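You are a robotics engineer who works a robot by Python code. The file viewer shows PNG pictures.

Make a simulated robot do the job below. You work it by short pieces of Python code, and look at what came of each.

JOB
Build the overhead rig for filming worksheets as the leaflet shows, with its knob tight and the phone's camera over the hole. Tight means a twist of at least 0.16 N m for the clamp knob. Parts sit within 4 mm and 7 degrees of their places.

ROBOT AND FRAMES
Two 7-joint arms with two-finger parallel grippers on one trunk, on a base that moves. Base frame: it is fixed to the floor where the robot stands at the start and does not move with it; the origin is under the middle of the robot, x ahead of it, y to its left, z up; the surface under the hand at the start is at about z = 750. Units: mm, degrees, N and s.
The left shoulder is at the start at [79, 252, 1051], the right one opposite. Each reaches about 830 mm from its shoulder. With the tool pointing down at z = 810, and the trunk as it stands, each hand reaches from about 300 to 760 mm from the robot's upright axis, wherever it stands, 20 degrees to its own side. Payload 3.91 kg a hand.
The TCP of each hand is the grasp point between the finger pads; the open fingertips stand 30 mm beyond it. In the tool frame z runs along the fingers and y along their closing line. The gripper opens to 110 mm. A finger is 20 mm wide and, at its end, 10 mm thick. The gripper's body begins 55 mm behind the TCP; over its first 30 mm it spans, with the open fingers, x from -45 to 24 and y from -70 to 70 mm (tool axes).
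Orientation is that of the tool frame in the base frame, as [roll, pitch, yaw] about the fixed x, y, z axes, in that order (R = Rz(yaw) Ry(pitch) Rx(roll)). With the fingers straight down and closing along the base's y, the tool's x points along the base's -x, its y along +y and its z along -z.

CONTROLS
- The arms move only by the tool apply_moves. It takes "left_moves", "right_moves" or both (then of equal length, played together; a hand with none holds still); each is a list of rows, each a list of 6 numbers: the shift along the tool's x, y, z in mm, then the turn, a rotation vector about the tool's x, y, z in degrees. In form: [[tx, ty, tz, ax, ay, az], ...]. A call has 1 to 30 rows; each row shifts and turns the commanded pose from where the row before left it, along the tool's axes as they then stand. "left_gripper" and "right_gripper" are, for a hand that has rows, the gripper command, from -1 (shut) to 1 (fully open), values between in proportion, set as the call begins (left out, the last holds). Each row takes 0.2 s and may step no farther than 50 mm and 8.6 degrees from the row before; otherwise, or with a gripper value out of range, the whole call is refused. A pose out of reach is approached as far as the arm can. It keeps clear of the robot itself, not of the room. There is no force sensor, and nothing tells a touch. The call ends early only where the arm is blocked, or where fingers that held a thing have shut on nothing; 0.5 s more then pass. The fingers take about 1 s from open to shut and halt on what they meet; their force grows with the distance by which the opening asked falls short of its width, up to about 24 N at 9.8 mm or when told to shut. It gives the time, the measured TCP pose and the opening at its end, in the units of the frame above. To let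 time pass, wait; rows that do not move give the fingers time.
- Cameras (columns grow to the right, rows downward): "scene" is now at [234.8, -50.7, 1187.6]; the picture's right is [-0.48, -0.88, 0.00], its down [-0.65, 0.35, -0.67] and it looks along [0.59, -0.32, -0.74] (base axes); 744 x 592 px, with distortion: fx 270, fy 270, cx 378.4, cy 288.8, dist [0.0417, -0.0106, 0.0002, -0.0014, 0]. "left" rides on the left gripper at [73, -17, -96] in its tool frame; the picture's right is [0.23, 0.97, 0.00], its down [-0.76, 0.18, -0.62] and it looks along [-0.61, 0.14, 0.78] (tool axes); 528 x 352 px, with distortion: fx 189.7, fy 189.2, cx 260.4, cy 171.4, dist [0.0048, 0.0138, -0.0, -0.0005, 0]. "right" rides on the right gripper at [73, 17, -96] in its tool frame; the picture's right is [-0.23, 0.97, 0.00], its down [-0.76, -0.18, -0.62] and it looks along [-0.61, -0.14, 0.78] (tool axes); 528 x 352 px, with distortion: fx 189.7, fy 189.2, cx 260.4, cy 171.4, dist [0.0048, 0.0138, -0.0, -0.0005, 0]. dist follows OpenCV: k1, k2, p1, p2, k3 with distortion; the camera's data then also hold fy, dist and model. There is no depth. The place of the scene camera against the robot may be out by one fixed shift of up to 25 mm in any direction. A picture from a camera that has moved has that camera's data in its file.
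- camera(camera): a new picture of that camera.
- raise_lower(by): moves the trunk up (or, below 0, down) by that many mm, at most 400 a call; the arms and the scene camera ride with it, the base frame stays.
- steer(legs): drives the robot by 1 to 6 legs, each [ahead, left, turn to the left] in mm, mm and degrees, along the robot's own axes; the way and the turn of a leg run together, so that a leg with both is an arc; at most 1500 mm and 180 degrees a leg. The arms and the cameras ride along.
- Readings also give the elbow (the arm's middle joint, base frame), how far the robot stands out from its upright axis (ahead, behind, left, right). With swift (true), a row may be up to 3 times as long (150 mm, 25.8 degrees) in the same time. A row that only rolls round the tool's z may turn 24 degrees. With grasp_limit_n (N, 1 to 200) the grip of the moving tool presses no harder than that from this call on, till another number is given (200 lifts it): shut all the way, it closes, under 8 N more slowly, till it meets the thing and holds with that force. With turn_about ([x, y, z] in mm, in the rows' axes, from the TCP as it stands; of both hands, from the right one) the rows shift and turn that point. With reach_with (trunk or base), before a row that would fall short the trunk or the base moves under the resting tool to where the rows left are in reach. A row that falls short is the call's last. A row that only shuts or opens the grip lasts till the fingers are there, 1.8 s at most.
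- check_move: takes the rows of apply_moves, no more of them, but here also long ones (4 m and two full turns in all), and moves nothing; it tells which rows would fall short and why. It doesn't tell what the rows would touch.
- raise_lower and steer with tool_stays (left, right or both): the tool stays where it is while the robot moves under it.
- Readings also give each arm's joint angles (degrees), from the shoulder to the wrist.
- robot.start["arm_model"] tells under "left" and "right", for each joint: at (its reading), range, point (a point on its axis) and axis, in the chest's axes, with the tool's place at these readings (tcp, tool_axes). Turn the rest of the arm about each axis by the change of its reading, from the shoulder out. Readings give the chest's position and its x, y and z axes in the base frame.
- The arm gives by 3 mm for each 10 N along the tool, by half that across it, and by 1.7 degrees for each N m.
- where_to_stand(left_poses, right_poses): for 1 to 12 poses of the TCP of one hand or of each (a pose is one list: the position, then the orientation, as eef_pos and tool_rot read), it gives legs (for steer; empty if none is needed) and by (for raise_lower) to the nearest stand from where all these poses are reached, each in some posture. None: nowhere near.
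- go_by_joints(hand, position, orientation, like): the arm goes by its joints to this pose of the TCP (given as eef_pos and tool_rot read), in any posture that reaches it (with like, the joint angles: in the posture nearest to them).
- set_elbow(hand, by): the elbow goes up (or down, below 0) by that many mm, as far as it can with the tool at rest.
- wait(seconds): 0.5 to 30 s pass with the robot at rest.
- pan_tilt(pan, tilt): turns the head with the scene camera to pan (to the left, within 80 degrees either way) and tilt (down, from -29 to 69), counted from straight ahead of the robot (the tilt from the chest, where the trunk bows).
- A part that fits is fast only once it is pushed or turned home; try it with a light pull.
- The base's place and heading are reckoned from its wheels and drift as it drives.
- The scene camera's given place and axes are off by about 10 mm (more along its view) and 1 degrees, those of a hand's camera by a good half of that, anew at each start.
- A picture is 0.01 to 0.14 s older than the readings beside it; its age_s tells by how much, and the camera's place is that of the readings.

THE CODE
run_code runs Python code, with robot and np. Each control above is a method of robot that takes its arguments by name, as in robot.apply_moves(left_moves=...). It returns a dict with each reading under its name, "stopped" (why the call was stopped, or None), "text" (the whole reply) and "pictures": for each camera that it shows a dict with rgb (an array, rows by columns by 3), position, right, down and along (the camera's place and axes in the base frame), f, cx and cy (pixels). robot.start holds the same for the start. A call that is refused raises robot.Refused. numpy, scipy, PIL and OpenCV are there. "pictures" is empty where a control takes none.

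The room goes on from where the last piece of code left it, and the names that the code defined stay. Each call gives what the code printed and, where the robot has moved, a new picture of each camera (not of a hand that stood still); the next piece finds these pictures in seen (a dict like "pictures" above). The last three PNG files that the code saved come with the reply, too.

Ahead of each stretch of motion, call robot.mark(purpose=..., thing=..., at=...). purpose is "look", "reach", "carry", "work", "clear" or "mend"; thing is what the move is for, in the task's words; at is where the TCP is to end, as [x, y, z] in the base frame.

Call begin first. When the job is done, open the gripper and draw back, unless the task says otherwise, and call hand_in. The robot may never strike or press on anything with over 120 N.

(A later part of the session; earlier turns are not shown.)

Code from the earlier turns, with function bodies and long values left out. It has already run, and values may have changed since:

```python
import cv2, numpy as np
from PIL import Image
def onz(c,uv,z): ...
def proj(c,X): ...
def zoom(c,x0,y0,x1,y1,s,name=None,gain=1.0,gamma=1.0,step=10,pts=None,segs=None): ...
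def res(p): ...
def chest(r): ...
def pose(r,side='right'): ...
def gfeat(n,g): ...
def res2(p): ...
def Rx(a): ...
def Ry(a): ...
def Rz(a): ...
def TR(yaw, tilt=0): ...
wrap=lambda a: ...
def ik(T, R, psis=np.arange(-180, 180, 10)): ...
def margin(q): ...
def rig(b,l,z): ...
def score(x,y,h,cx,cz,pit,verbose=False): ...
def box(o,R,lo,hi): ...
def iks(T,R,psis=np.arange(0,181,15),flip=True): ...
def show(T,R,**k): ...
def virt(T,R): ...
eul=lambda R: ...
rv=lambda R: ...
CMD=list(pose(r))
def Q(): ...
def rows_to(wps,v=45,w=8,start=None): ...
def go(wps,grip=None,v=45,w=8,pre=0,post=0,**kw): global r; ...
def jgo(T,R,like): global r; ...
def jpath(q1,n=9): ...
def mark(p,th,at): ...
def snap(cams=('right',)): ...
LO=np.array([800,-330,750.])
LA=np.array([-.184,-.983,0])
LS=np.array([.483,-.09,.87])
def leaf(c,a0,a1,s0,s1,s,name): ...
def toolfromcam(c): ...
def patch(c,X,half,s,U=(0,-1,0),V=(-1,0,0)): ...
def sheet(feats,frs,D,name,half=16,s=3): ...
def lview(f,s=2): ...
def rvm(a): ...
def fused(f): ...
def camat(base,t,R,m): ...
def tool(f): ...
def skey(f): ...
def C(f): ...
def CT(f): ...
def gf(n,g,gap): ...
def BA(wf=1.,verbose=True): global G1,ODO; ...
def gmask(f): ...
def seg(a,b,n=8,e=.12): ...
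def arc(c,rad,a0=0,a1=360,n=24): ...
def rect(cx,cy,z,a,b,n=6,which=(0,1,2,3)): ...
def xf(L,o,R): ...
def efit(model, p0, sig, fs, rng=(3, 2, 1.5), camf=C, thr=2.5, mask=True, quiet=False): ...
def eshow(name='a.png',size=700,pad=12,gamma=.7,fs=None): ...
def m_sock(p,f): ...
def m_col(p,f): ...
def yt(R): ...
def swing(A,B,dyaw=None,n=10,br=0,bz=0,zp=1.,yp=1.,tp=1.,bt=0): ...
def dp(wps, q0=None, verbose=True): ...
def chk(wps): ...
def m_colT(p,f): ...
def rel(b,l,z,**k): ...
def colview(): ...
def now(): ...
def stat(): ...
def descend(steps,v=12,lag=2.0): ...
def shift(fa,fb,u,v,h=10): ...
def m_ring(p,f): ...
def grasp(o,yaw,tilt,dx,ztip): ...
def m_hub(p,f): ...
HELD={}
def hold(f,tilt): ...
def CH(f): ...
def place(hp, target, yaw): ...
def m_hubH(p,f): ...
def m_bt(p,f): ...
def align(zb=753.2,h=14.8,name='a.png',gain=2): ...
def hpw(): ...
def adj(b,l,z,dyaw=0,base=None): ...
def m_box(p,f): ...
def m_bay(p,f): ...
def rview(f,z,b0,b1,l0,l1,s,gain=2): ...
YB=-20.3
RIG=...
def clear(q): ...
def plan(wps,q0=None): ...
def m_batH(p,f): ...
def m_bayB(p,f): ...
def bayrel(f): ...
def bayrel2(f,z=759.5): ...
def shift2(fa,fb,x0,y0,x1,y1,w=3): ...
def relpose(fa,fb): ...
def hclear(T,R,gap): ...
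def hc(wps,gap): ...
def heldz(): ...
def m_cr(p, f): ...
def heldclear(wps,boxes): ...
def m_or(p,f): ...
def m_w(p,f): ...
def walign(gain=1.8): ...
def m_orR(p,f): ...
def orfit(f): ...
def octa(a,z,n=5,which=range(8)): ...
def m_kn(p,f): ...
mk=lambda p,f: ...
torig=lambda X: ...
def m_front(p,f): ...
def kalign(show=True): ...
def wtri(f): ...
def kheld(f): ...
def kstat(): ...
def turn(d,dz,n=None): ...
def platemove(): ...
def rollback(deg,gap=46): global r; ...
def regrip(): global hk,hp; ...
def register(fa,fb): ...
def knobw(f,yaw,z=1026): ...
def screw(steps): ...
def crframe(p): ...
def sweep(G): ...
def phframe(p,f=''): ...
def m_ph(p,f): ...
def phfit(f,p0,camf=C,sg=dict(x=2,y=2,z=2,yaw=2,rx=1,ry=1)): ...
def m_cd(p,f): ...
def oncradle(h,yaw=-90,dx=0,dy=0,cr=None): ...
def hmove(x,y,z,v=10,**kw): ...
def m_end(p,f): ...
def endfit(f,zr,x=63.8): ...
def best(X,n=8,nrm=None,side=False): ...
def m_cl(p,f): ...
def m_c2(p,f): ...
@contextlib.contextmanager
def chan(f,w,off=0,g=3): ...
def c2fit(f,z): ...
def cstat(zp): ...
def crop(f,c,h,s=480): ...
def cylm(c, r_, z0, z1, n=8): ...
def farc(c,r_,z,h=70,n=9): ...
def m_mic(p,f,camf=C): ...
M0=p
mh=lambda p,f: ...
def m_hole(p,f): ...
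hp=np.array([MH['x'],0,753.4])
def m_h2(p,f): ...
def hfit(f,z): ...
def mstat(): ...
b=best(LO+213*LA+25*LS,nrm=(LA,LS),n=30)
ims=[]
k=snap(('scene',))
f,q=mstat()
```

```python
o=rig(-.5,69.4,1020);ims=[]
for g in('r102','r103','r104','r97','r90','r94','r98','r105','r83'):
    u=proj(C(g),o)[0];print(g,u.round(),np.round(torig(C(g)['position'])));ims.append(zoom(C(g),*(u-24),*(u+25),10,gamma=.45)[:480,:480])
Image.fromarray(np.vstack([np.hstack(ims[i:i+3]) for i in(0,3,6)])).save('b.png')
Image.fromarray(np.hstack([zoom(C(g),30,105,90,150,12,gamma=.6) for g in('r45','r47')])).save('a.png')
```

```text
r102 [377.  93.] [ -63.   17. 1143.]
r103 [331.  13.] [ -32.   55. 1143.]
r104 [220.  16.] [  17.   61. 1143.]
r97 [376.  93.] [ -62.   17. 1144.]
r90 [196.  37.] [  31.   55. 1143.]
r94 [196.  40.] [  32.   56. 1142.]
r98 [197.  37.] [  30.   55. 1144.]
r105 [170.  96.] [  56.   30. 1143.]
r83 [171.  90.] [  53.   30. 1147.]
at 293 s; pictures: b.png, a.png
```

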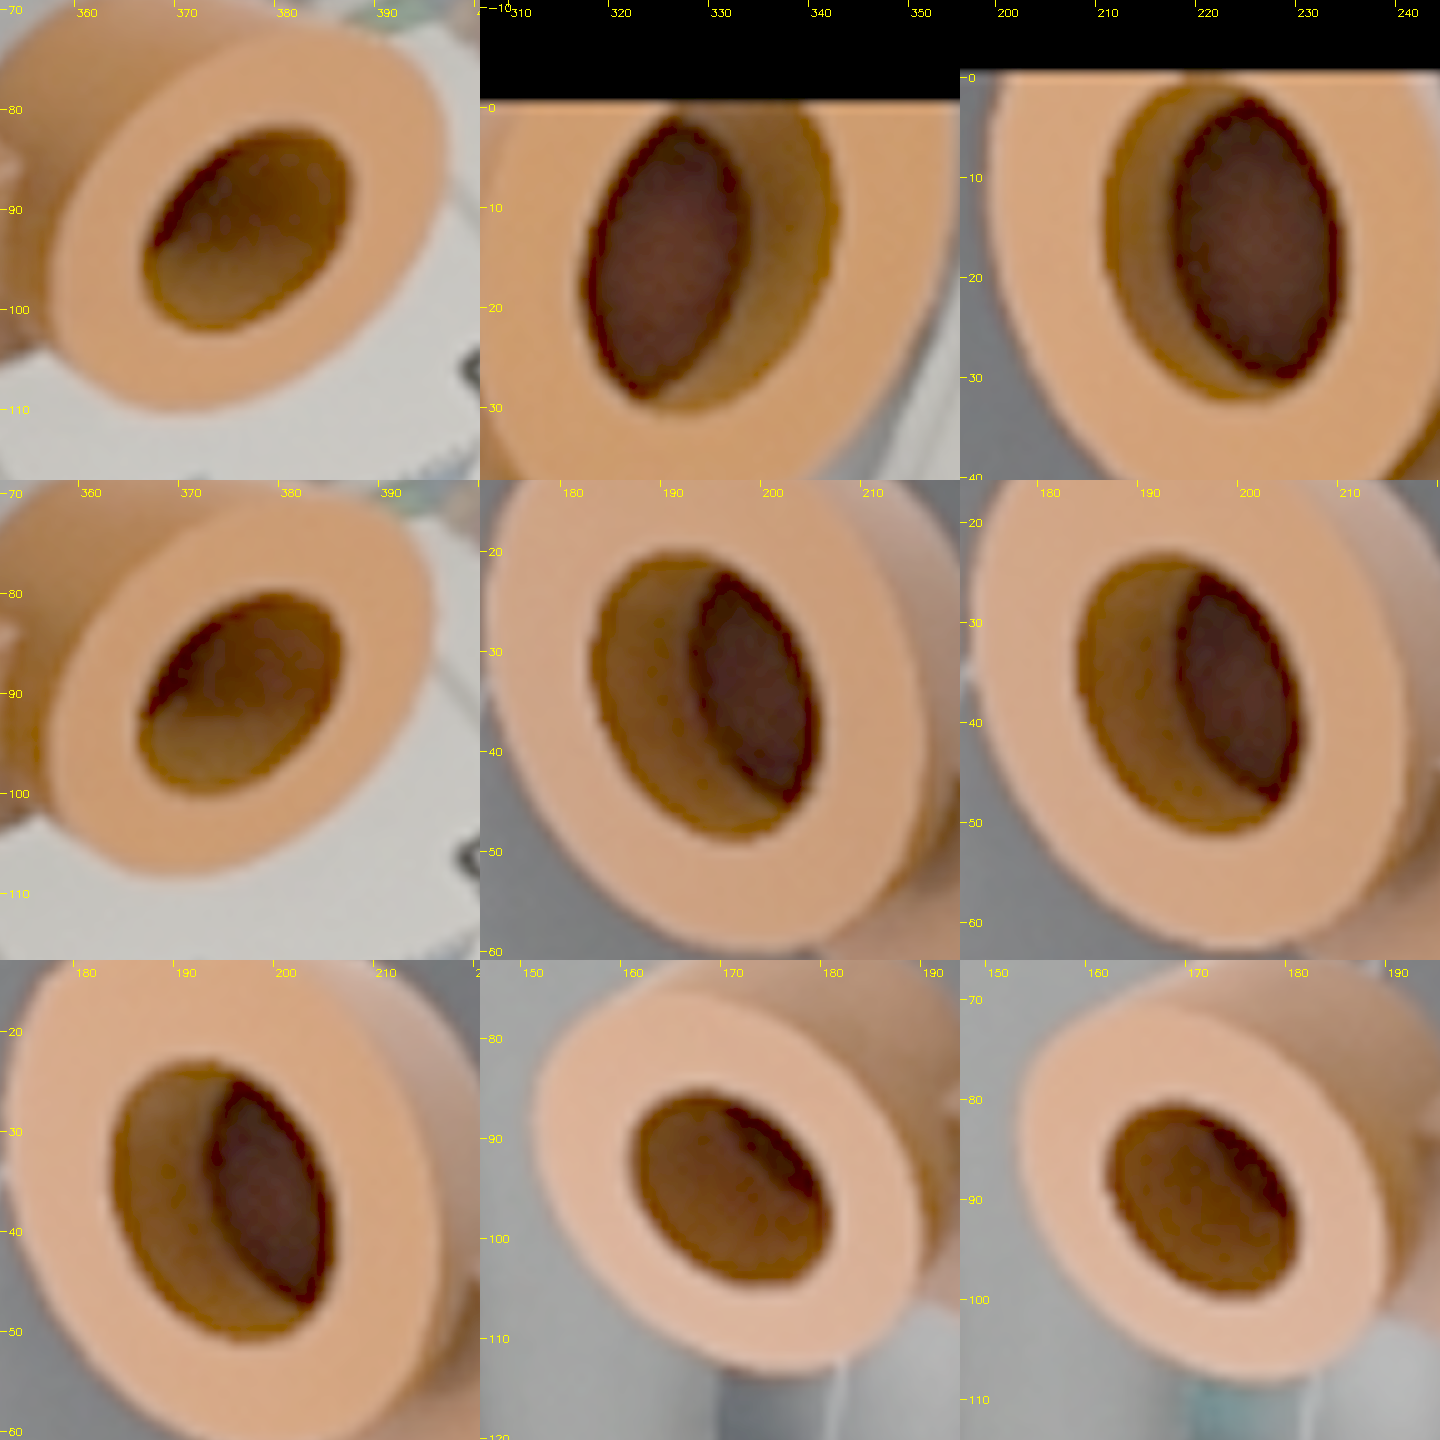

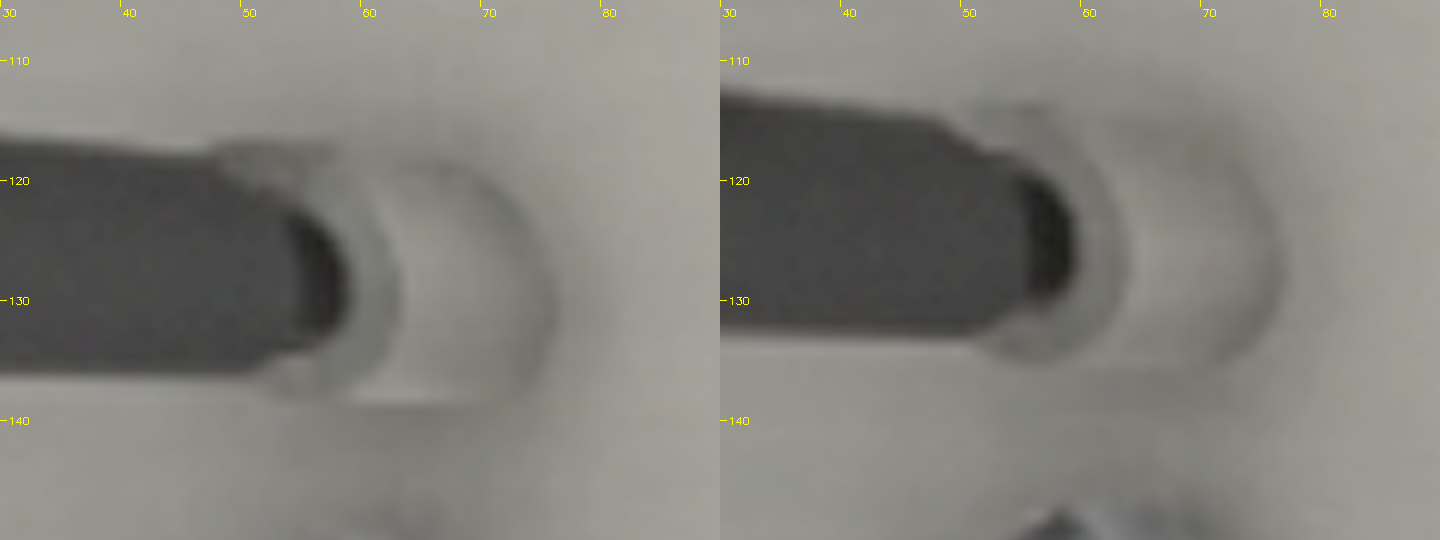

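```python
def m_hd(p,f):
    o=np.array([p['x'],p['y'],1019.5]);c=C(f)['position']-o
    return xf([arc((0,0,0),p['ri'],n=20),farc(-c,p['ri'],-p['d'],45,12)],o,np.eye(3))
for g in('r103','r104','r90','r94','r98'):
    efit(m_hd,dict(x=o[0],y=o[1],ri=6.2,d=17),dict(x=2,y=2,ri=.3,d=5),[g],rng=(3,2,1.5,1))
def m_ms(p,f):
    o=np.array([p['x'],p['y'],0]);c=C(f)['position']-o
    return xf(cylm(c,p['rb'],801,775,10)+[farc(c,8.15,801.6,55),farc(c,p['rb'],p['zb'],30),farc(c,p['rc'],753.2,60),farc(c,p['rc'],p['zc'],85,14)],o,np.eye(3))
for g in('r45','r47'):
    efit(m_ms,dict(x=506.2,y=-216.4,rb=9.2,zb=773,rc=10.7,zc=766),dict(x=2,y=2,rb=.3,zb=3,rc=.5,zc=3),[g],rng=(2,1.5,1))
eshow('a.png',900)
# mic in hand: shoulder and pin end, with the axis at the hole's centre
for x in(.3,.68):
    efit(lambda p,f:xf([arc((0,0,p['zp']),5.85,-80,70,14),arc((0,0,p['zb']),9.2,-55,45,14)],[x,.15,0],np.eye(3)),dict(zp=756,zb=772),dict(zp=4,zb=4),['r136'],camf=CH,rng=(2,1.5,1),mask=False)
    efit(lambda p,f:xf([arc((0,0,p['zo']),11.45,-60,50,14),arc((0,0,p['zb']),9.2,-55,45,14)],[x,.25,0],np.eye(3)),dict(zo=769,zb=772),dict(zo=4,zb=4),['r140'],camf=CH,rng=(2,1.5,1),mask=False)
```

```text
x=635.80(0.05) y=-581.07(0.06) ri=6.26(0.04) d=14.04(0.27) | med px 0.08 {'r103': 27}
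x=636.66(0.05) y=-581.44(0.04) ri=6.22(0.03) d=18.68(0.44) | med px 0.11 {'r104': 30}
x=636.36(0.05) y=-579.57(0.05) ri=6.09(0.04) d=18.53(0.35) | med px 0.13 {'r90': 32}
x=636.50(0.04) y=-579.73(0.05) ri=6.04(0.03) d=18.41(0.37) | med px 0.11 {'r94': 32}
x=635.21(0.05) y=-579.75(0.05) ri=6.07(0.03) d=18.45(0.35) | med px 0.11 {'r98': 32}
x=506.37(0.06) y=-215.85(0.08) rb=9.25(0.06) zb=773.00(3.00) rc=10.40(0.15) zc=765.33(0.16) | med px 0.11 {'r45': 49}
x=507.01(0.06) y=-214.59(0.08) rb=9.25(0.06) zb=773.00(3.00) rc=10.18(0.15) zc=765.27(0.16) | med px 0.10 {'r47': 50}
zp=755.11(0.17) zb=769.95(0.15) | med px 0.12 {'r136': 28}
zo=767.17(0.13) zb=770.14(0.12) | med px 0.10 {'r140': 28}
zp=755.87(0.18) zb=770.71(0.15) | med px 0.12 {'r136': 28}
zo=767.96(0.13) zb=770.84(0.13) | med px 0.12 {'r140': 28}
at 293 s; pictures: a.png
```

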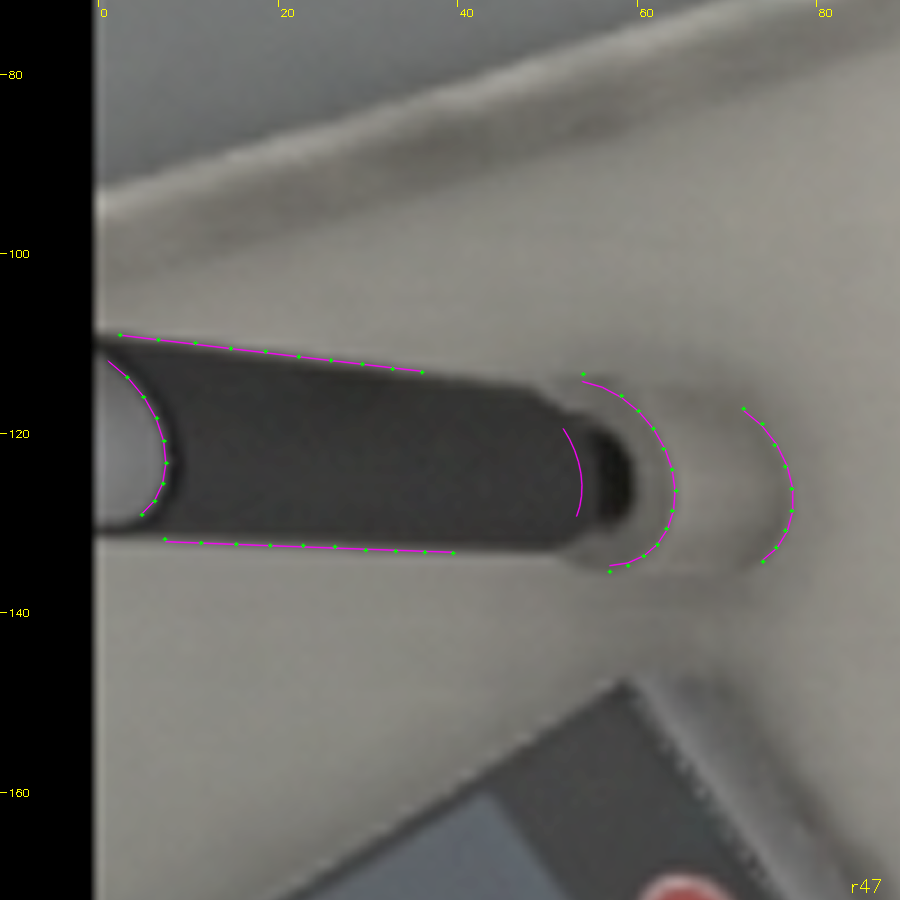

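```python
def m_hd(p,f):
    o=np.array([p['x'+f],p['y'+f],1019.5]);R=Rz(YB)@rvm([p['rx'],p['ry'],0]);c=R.T@(C(f)['position']-o)
    if f=='r136': return xf([farc(c,p['ri'],0,95,14),farc(-c,p['rf'],-p['d'],55,12)[:3],farc(-c,p['rf'],-p['d'],55,12)[-3:],farc(c,11.45,-p['h'],60,12)],o,R)
    E=[arc((0,0,0),p['ri'],n=20),farc(-c,p['rf'],-p['d'],45 if f in('r103','r104','r90','r94','r98') else 22,12)]
    return xf(E,o,R)
fs=['r103','r104','r90','r94','r98','r105','r83','r102','r136'];p0=dict(ri=6.15,rf=6.15,d=17,rx=0,ry=-1.7,h=20.3);sg=dict(ri=.2,rf=.3,d=3,rx=2,ry=2,h=.3)
for g in fs: p0['x'+g]=o[0];p0['y'+g]=o[1];sg['x'+g]=sg['y'+g]=2
HD=efit(m_hd,p0,sg,fs,rng=(2.5,2,1.5,1));eshow('a.png',480,gamma=.5,pad=6)
```

```text
ri=6.14(0.02) rf=7.47(0.16) d=20.65(0.48) rx=-1.14(0.20) ry=-1.84(0.15) h=21.70(0.46) xr103=635.91(0.07) yr103=-581.08(0.06) xr104=636.68(0.06) yr104=-581.51(0.05) xr90=636.35(0.04) yr90=-579.55(0.04) xr94=636.49(0.05) yr94=-579.71(0.06) xr98=635.22(0.04) yr98=-579.75(0.05) xr105=636.39(0.06) yr105=-581.09(0.07) xr83=635.68(0.06) yr83=-580.41(0.07) xr102=636.17(0.06) yr102=-579.94(0.05) xr136=635.92(0.07) yr136=-581.35(0.09) | med px 0.12 {'r103': 28, 'r104': 29, 'r90': 31, 'r94': 31, 'r98': 31, 'r105': 20, 'r83': 20, 'r102': 26, 'r136': 29}
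at 293 s; pictures: a.png
```

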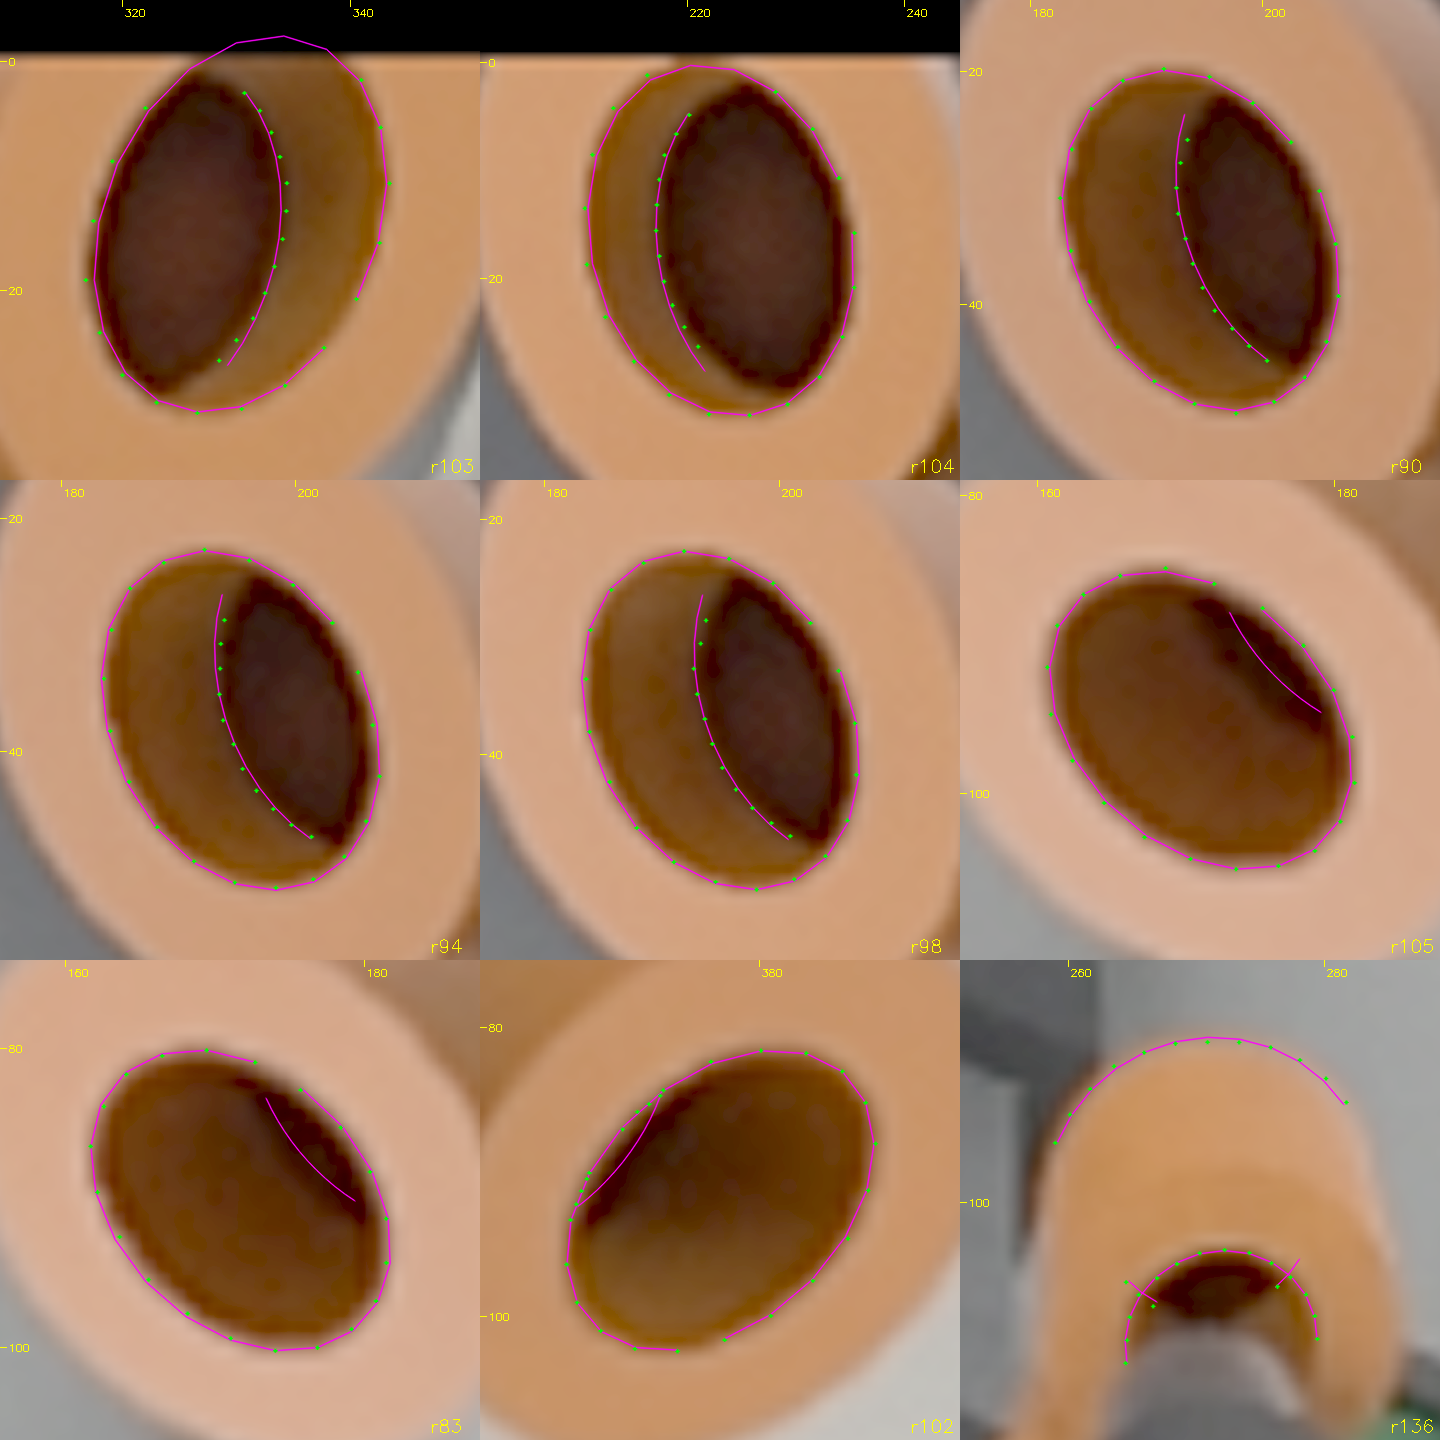

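```python
fs=['r103','r104','r90','r94','r98','r105','r83'];p0=dict(ri=6.15,rf=6.15,d=16,rx=0,ry=-1.7,h=20.3);sg=dict(d=3,rx=2,ry=2)
for g in fs: p0['x'+g]=HD['x'+g];p0['y'+g]=HD['y'+g];sg['x'+g]=sg['y'+g]=2
H2=efit(m_hd,p0,sg,fs,rng=(1.5,1,1),thr=1.)
o136=np.array([HD['xr136'],HD['yr136'],1019.5])
for d in(13,14,15,16,17,18):
    X=onz(C('r136'),[(266,106.7),(276.3,105.6),(268.5,108.8),(273.5,108)],1019.5-d);print(d,np.linalg.norm((X-o136-Rz(YB)@rvm([H2['rx'],H2['ry'],0])@[0,0,-d])[:,:2],axis=1))
for g in('r54','r55','r57','r52'):
    print(g,np.round(C(g)['position']))
Image.fromarray(np.hstack([zoom(C('r54'),230,25,290,85,8,gamma=.5),zoom(C('r57'),225,20,285,80,8,gamma=.5),zoom(C('r55'),215,0,275,60,8,gamma=.5)])).save('b.png')
```

```text
d=15.07(0.27) rx=-2.30(0.31) ry=-2.72(0.32) xr103=635.83(0.07) yr103=-581.06(0.08) xr104=636.56(0.05) yr104=-581.36(0.06) xr90=636.36(0.04) yr90=-579.56(0.04) xr94=636.49(0.04) yr94=-579.74(0.05) xr98=635.24(0.04) yr98=-579.77(0.04) xr105=636.30(0.06) yr105=-580.93(0.07) xr83=635.70(0.05) yr83=-580.49(0.06) | med px 0.12 {'r103': 27, 'r104': 27, 'r90': 32, 'r94': 32, 'r98': 32, 'r105': 32, 'r83': 32}
13 [4.95 4.52 4.49 3.76]
14 [5.1  4.7  4.86 4.17]
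15 [5.29 4.92 5.24 4.59]
16 [5.51 5.16 5.64 5.01]
17 [5.75 5.43 6.03 5.44]
18 [6.01 5.72 6.44 5.87]
r54 [ 645. -353.  942.]
r55 [ 644. -354.  894.]
r57 [ 642. -355.  946.]
r52 [ 606. -650. 1118.]
at 293 s; pictures: b.png
```

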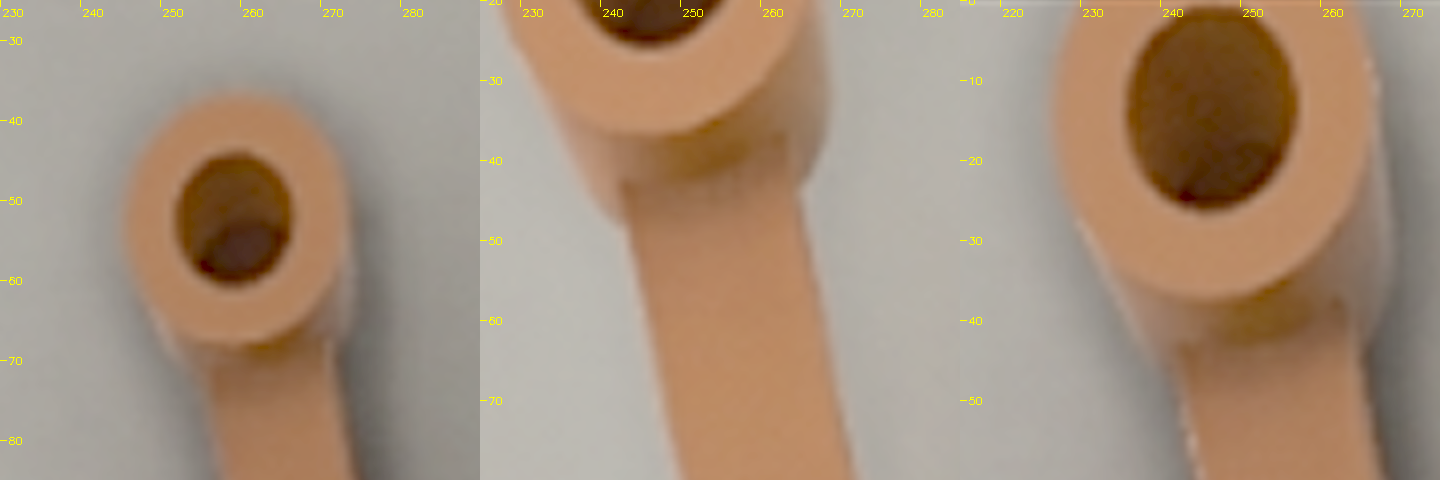

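```python
mark('mend','microphone',CMD[0]+[0,0,-6])
w=CMD[0]+CMD[1]@HELD['R'].T@(hp-HELD['T']);Z=rvm(Rz(YB)@[-.8,-2.0,0]);w2=w+[0,0,13.5]
go([(w2+Z@(CMD[0]-w),Z@CMD[1])],v=6);k=snap();f=f'r{k}';z=heldz();q=hfit(f,753.4-(z-1019.3));zoom(C(f),235,75,310,150,10,'a.png',gamma=.6)
```

```text
t 294.4 stop None | tcp [ 633.1  -575.54 1081.18] err(rig) [-1.31 -0.2   4.27] rot [ 0.07 -0.03 -0.07] gap 17.7 q [108.  97. -69.  92. -96. 104. -97.] elb [ 328. -574. 1186.]
frame 143
held [  -1.54   70.27 1022.27]
x=0.82(0.08) y=0.46(0.06) h=21.06(0.30) | med px 0.03 {'r143': 36}
at 294 s; pictures: scene, right, a.png
```

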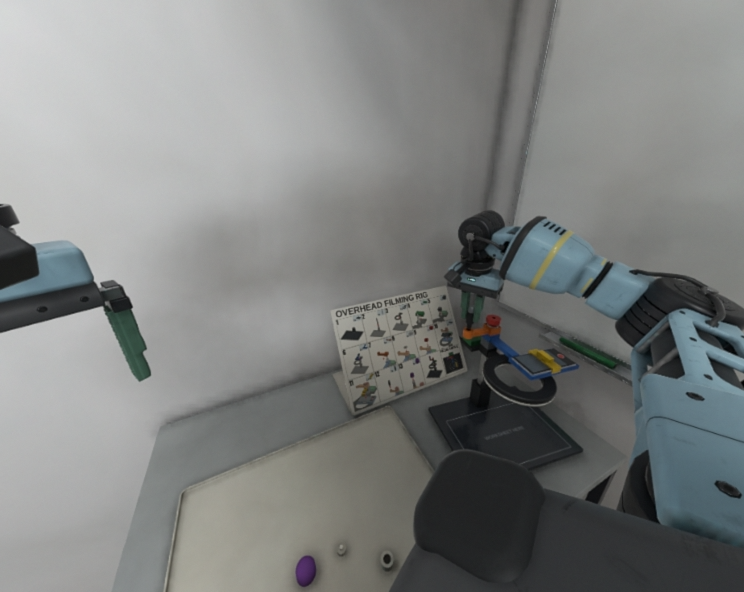

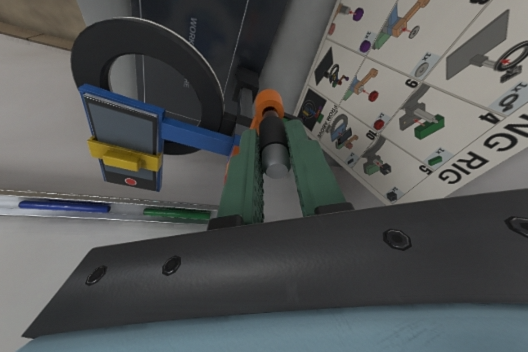

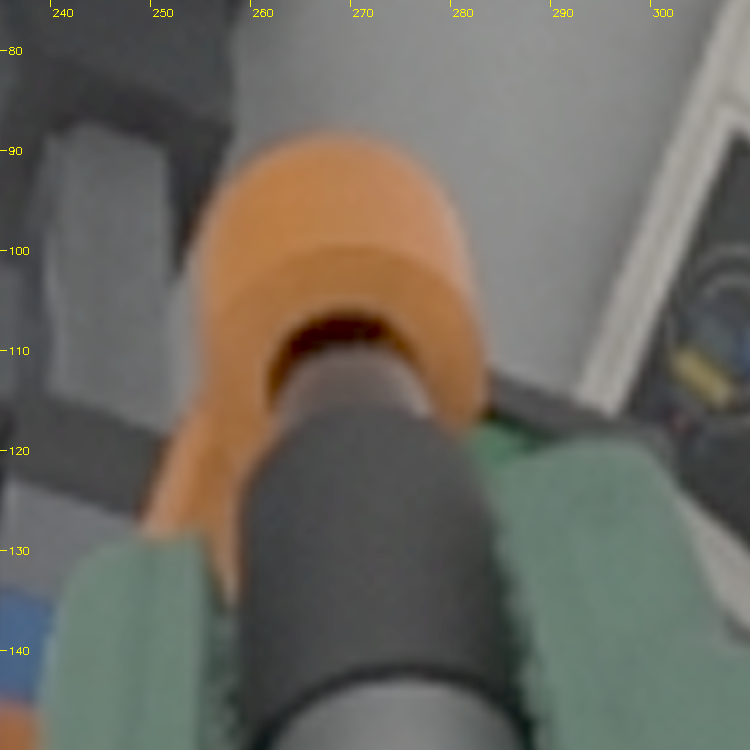

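```python
mark('work','microphone',CMD[0]+[0,0,-18]);hmove(.1,.15,-15,v=6)
lag=now()[0][2]-CMD[0][2];f,q=mstat()
if lag<5.2:
    hmove(0,0,-13.5,v=5);f,q=mstat();print('socket vs first press',shift2('r140',f,254,94,287,114));fP=f
```

```text
t 295.5 stop None | tcp [ 633.7  -576.41 1066.22] err(rig) [-0.79 -0.6   4.31] rot [ 0.06  0.02 -0.08] gap 17.7 q [107.  98. -71.  93. -96. 101. -96.] elb [ 323. -575. 1183.]
frame 144
held [  -0.72   69.66 1007.31]
y=0.55(0.09) z=764.69(0.16) | med px 0.01 {'r144': 14}
mic in hand (0.05, 0.0, 0.99)
t 296.4 stop None | tcp [ 634.55 -576.03 1057.93] err(rig) [-0.6   0.25  9.51] rot [ 0.26 -0.34 -0.07] gap 17.7 q [106.  98. -71.  93. -96.  99. -96.] elb [ 325. -579. 1185.]
frame 145
held [  0.3   70.51 999.04]
y=0.52(0.11) z=769.67(0.16) | med px 0.04 {'r145': 14}
mic in hand (0.1, 0.05, 0.99)
socket vs first press (-0.85, -0.25, 0.93)
at 296 s; pictures: scene, right, a.png
```

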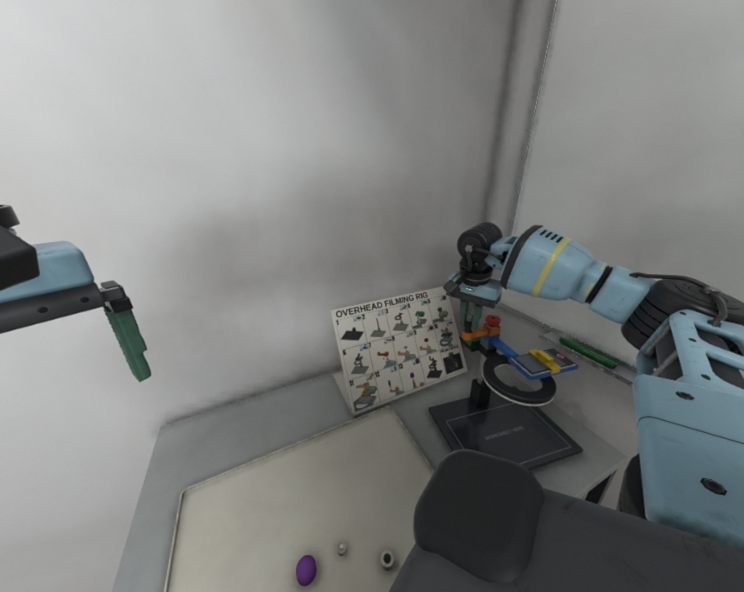

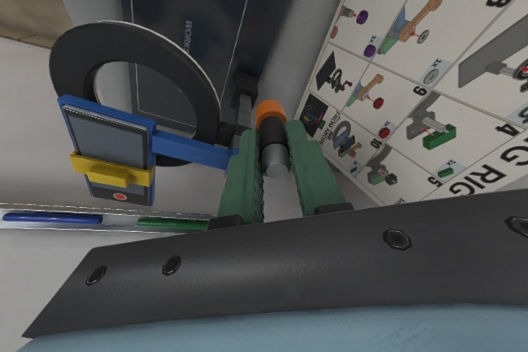

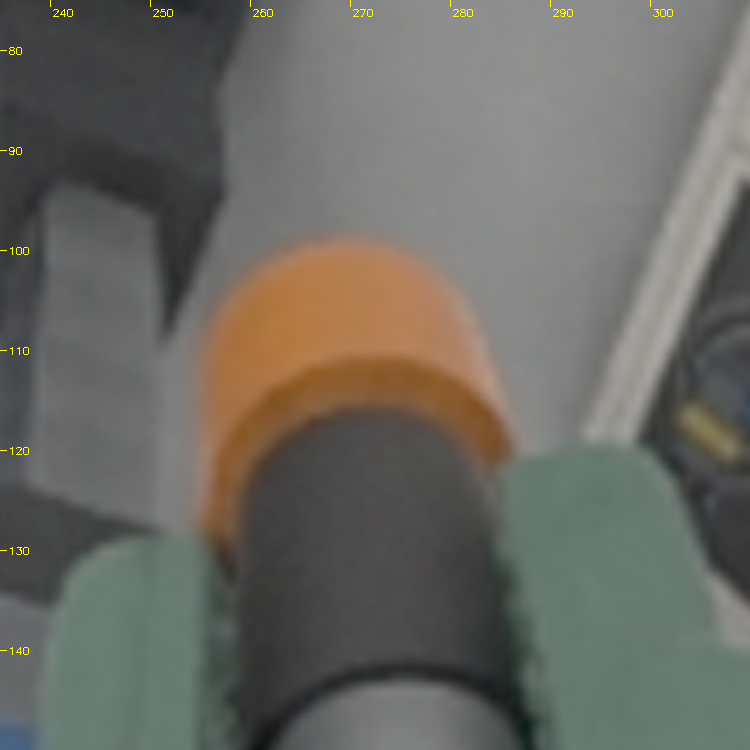

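```python
hmove(0,0,11.5,v=8);f,q=mstat();print('socket vs pressed',shift2(fP,f,254,94,287,114))
```

```text
t 297.2 stop None | tcp [ 633.59 -577.18 1063.22] err(rig) [-0.7  -1.32  3.31] rot [ 0.08  0.   -0.14] gap 17.7 q [106.  98. -70.  93. -96. 100. -96.] elb [ 325. -577. 1184.]
frame 146
held [  -0.55   68.92 1004.31]
y=0.16(0.10) z=766.31(0.18) | med px 0.06 {'r146': 14}
mic in hand (0.05, 0.0, 0.99)
socket vs pressed (0.45, -1.1, 0.98)
at 297 s; pictures: scene, right, a.png
```

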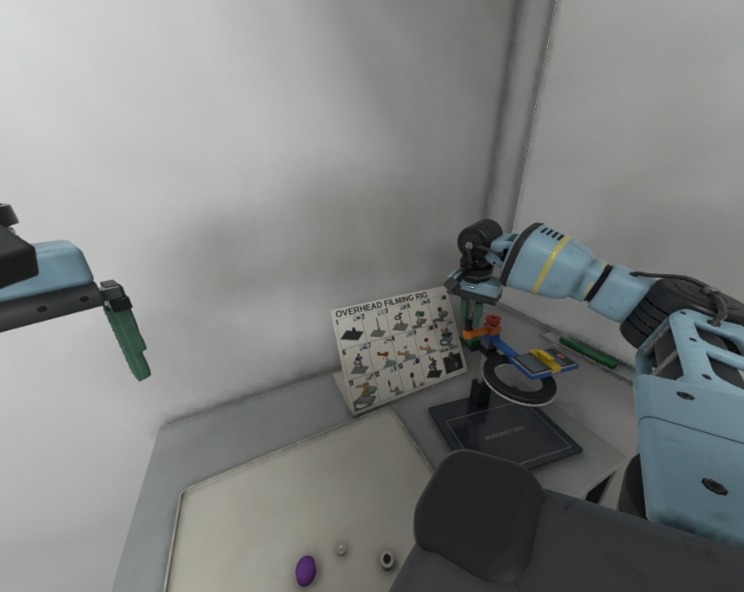

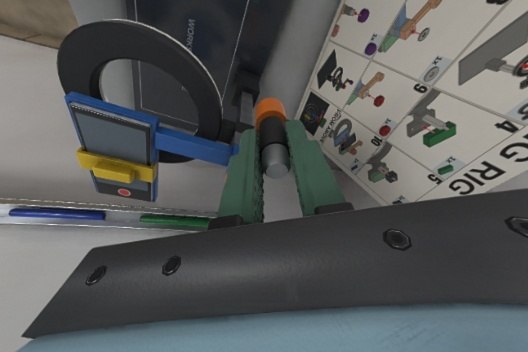

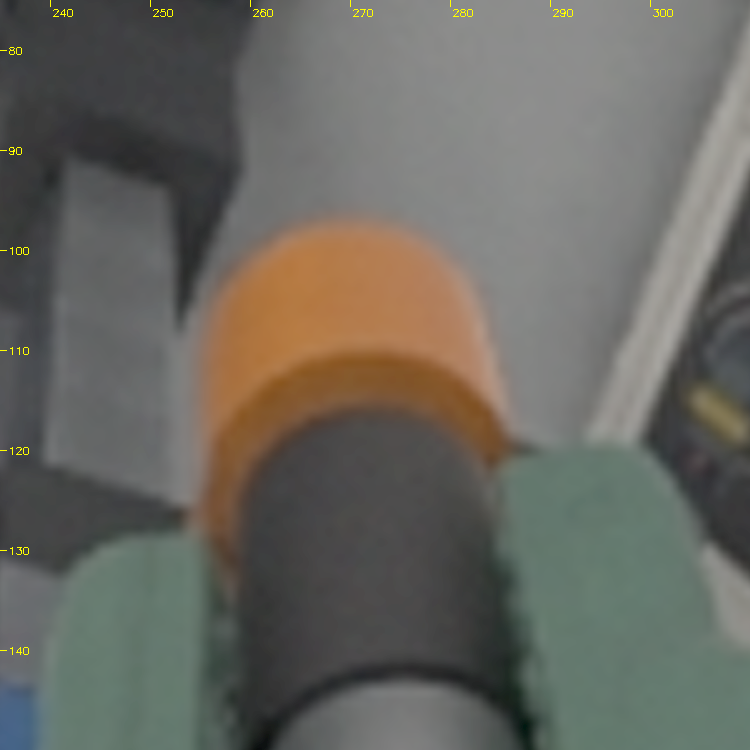

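```python
hmove(0,0,-4.5,v=5);f,q=mstat()
mark('clear','microphone',CMD[0]+[0,0,45]);go([],grip=44,pre=1);k=snap(('right','scene'));f=f'r{k}'
o=rig(-2,70,1051);MW=efit(m_mic,{**M0,'x':o[0],'y':o[1],'z':1051,'rx':-1,'ry':-1.5,'L':30.8},dict(x=2,y=2,z=.7,rx=2,ry=2),[f],rng=(3,2,1.5,1));eshow('b.png');print(torig([MW['x'],MW['y'],MW['z']]))
c=np.array([580,-103,768.]);b=best(c,12);print(b)
fs=[x[1] for x in b[:5]]+['r7','r124','r113',f's{k}']
Image.fromarray(np.vstack([np.hstack([crop(f,c,32) for f in fs[i:i+3]]) for i in(0,3,6)])).save('c.png')
```

```text
t 297.8 stop None | tcp [ 634.17 -576.21 1060.44] err(rig) [-0.65 -0.15  5.03] rot [-0.01  0.06 -0.12] gap 17.7 q [106.  98. -71.  93. -96. 100. -96.] elb [ 324. -576. 1186.]
frame 147
held [  -0.39   69.93 1001.54]
y=0.46(0.11) z=768.07(0.19) | med px 0.09 {'r147': 14}
mic in hand (0.1, 0.05, 0.99)
t 298.4 stop None | tcp [ 633.97 -576.04 1058.14] err(rig) [-0.9  -0.06  2.72] rot [ 0.03  0.03 -0.03] gap 43.7 q [105.  98. -71.  93. -96. 100. -96.] elb [ 323. -579. 1184.]
frame 148
x=634.87(0.08) y=-579.36(0.40) z=1050.27(0.51) rx=-0.88(0.30) ry=-0.82(0.19) | med px 0.13 {'r148': 50}
[  -2.02   70.   1050.27]
[(np.float64(2.05), 'r56'), (np.float64(2.05), 'r55'), (np.float64(1.6), 'r7'), (np.float64(1.59), 'r19'), (np.float64(1.59), 'r18'), (np.float64(1.08), 'r46'), (np.float64(0.94), 'r29'), (np.float64(0.84), 'r8'), (np.float64(0.83), 'r17'), (np.float64(0.82), 'r20'), (np.float64(0.76), 'r6'), (np.float64(0.72), 'r65')]
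at 298 s; pictures: scene, right, a.png, b.png, c.png
```

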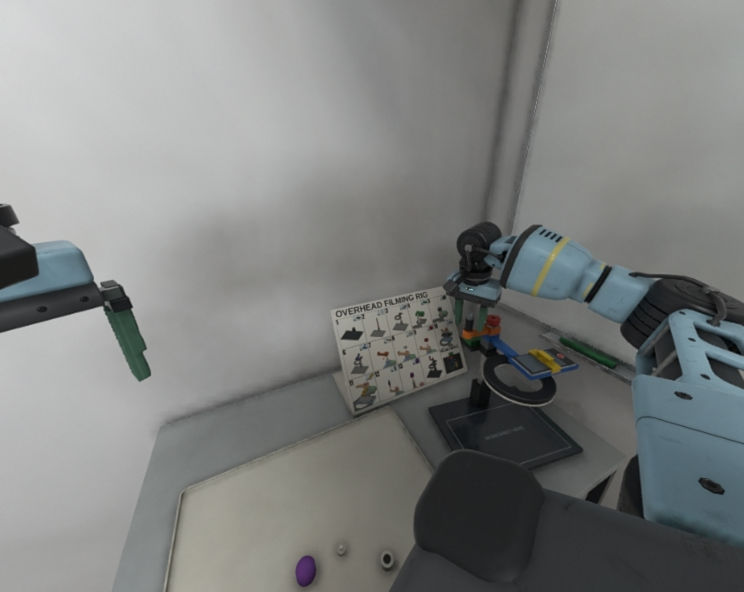

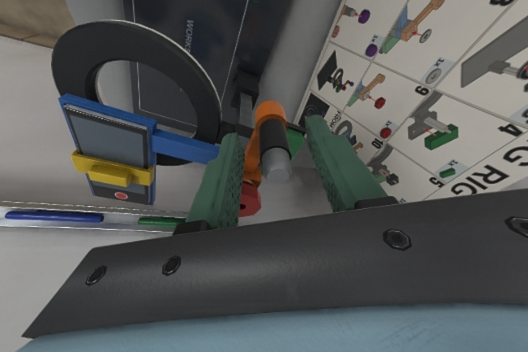

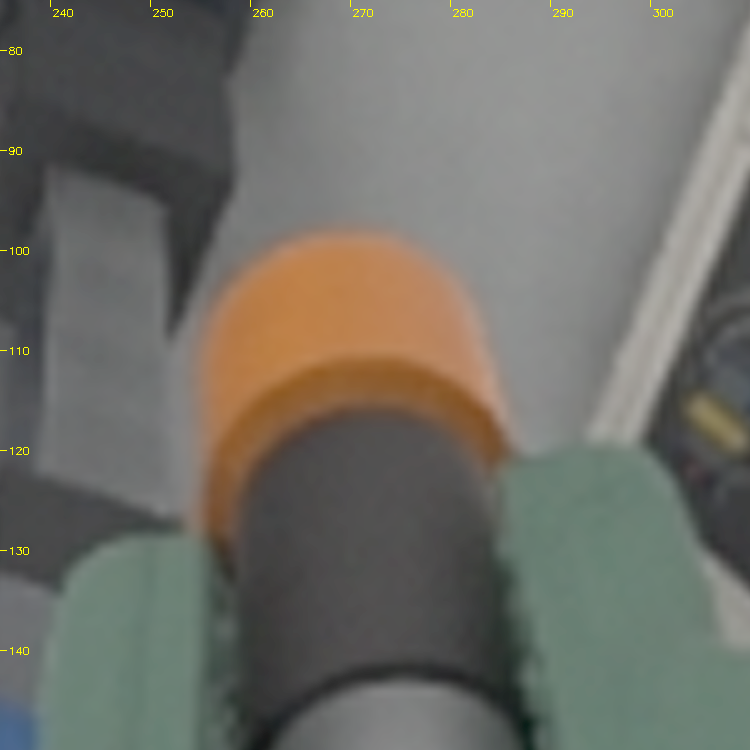

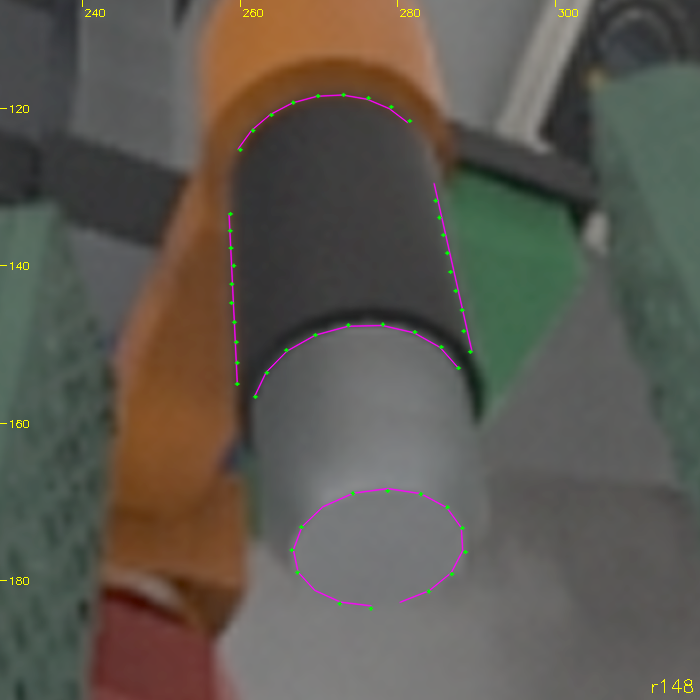

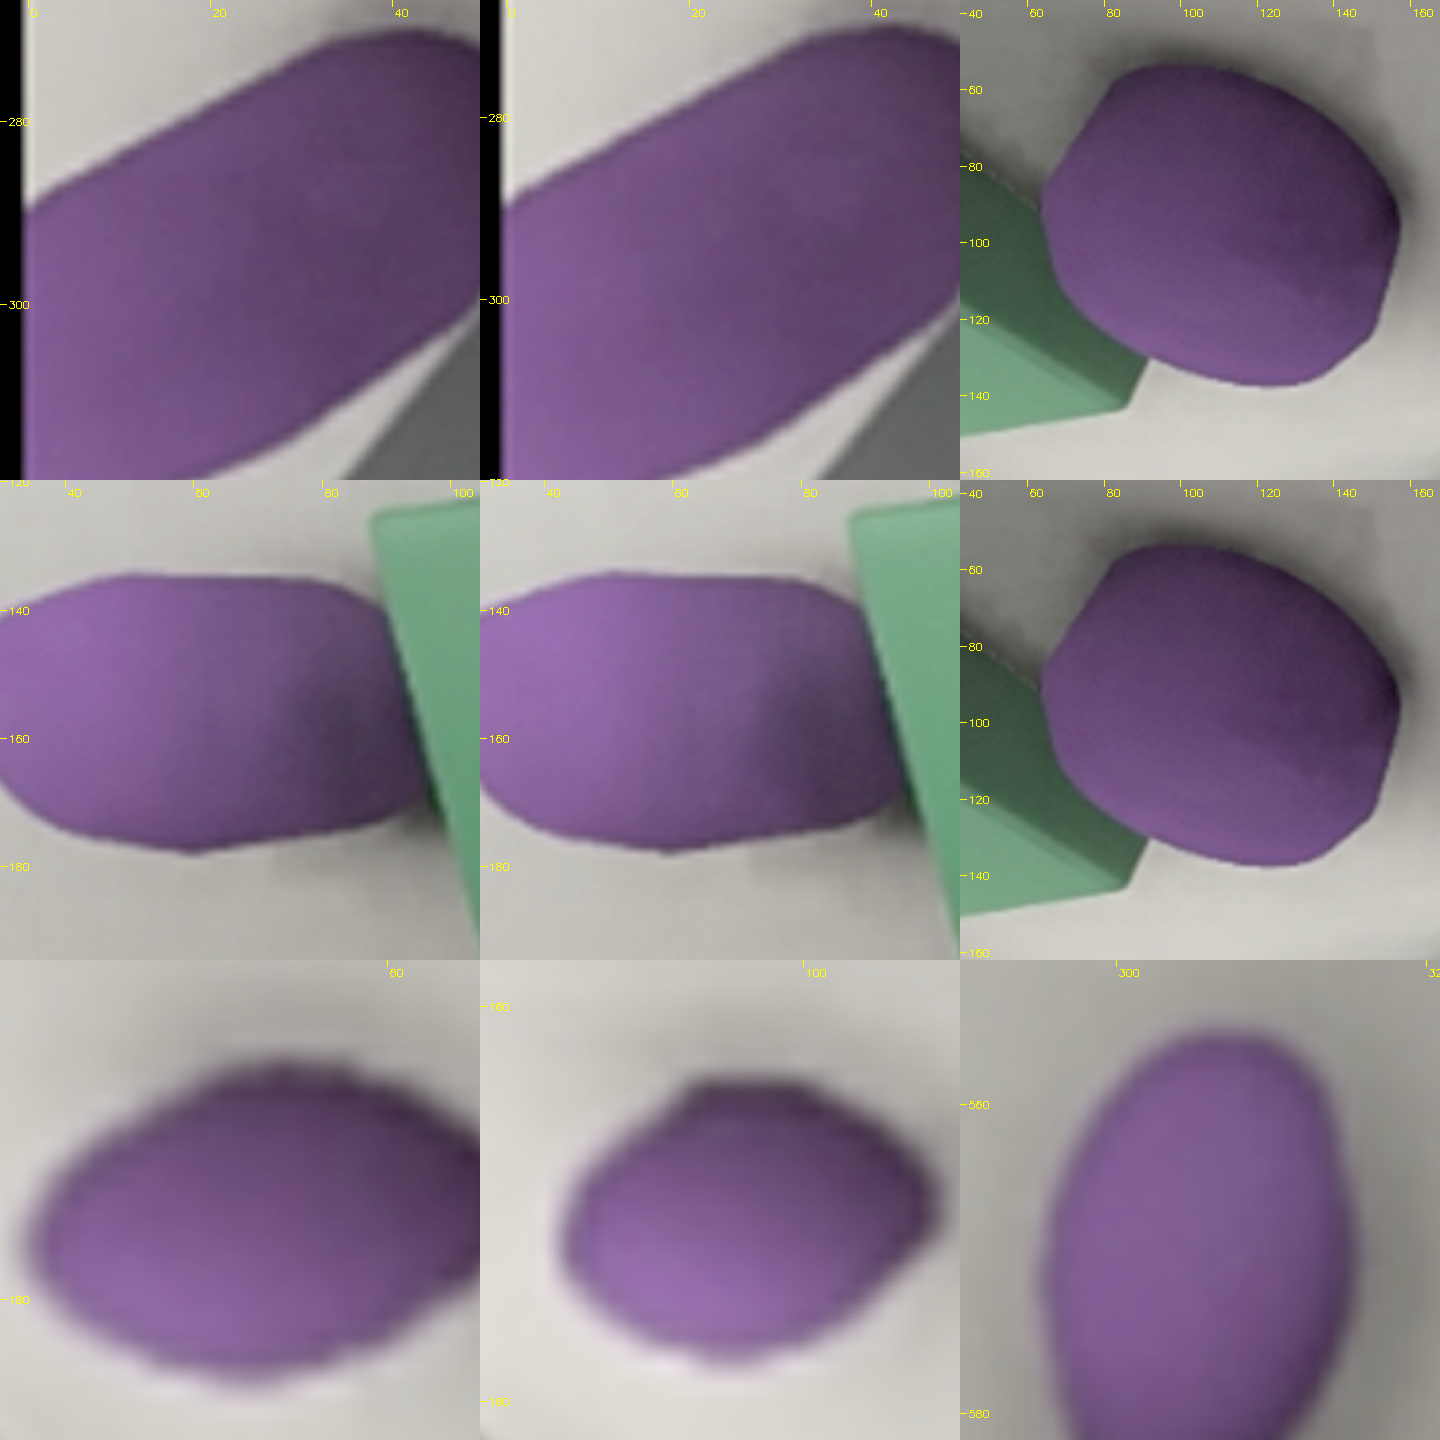

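```python
def m_fo(p,f,camf=C):
    o=np.array([p['x']+p.get('dx'+f,0),p['y']+p.get('dy'+f,0),p['z']]);R=rvm([p.get('rx',0),p.get('ry',0),0]);c=R.T@(camf(f)['position']-o)
    E=cylm(c,p['r'],0,p['h'],8)+[farc(-c,p['rt'],p['H'],45,9)]
    if f not in('r19',): E+=[farc(c,p['r'],0,70,14)]
    return xf(E,o,R)
fs=['r7','r19','r46','r29','r6','r124','r113','r55','r65'];p0=dict(x=580,y=-103,z=753.2,r=15.5,h=19,rt=10,H=28);sg=dict(x=3,y=3,r=1,rt=2,H=3)
for g in fs:
    for a in('dx','dy'): p0[a+g]=0;sg[a+g]=.5
FO=efit(m_fo,p0,sg,fs,rng=(5,4,3,2,1.5,1));eshow('a.png',480)
RIG.append(np.array([rig(-2+a,70+b,z) for z in(1035,1050,1065) for a,b in((8,0),(-8,0),(0,8),(0,-8))]))
```

```text
x=576.18(0.30) y=-99.70(0.35) r=16.28(0.03) rt=12.63(0.17) H=24.33(0.21) dxr7=3.83(0.31) dyr7=0.58(0.35) dxr19=-1.95(0.34) dyr19=-0.31(0.35) dxr46=0.23(0.30) dyr46=-2.94(0.36) dxr29=-3.18(0.34) dyr29=0.10(0.35) dxr6=2.96(0.31) dyr6=-0.18(0.35) dxr124=0.35(0.37) dyr124=3.03(0.45) dxr113=-0.05(0.36) dyr113=2.93(0.50) dxr55=-0.25(0.30) dyr55=1.33(0.42) dxr65=-0.20(0.30) dyr65=-0.90(0.35) | med px 0.14 {'r7': 39, 'r19': 25, 'r46': 39, 'r29': 35, 'r6': 39, 'r124': 39, 'r113': 39, 'r55': 19, 'r65': 39}
at 298 s; pictures: a.png
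```

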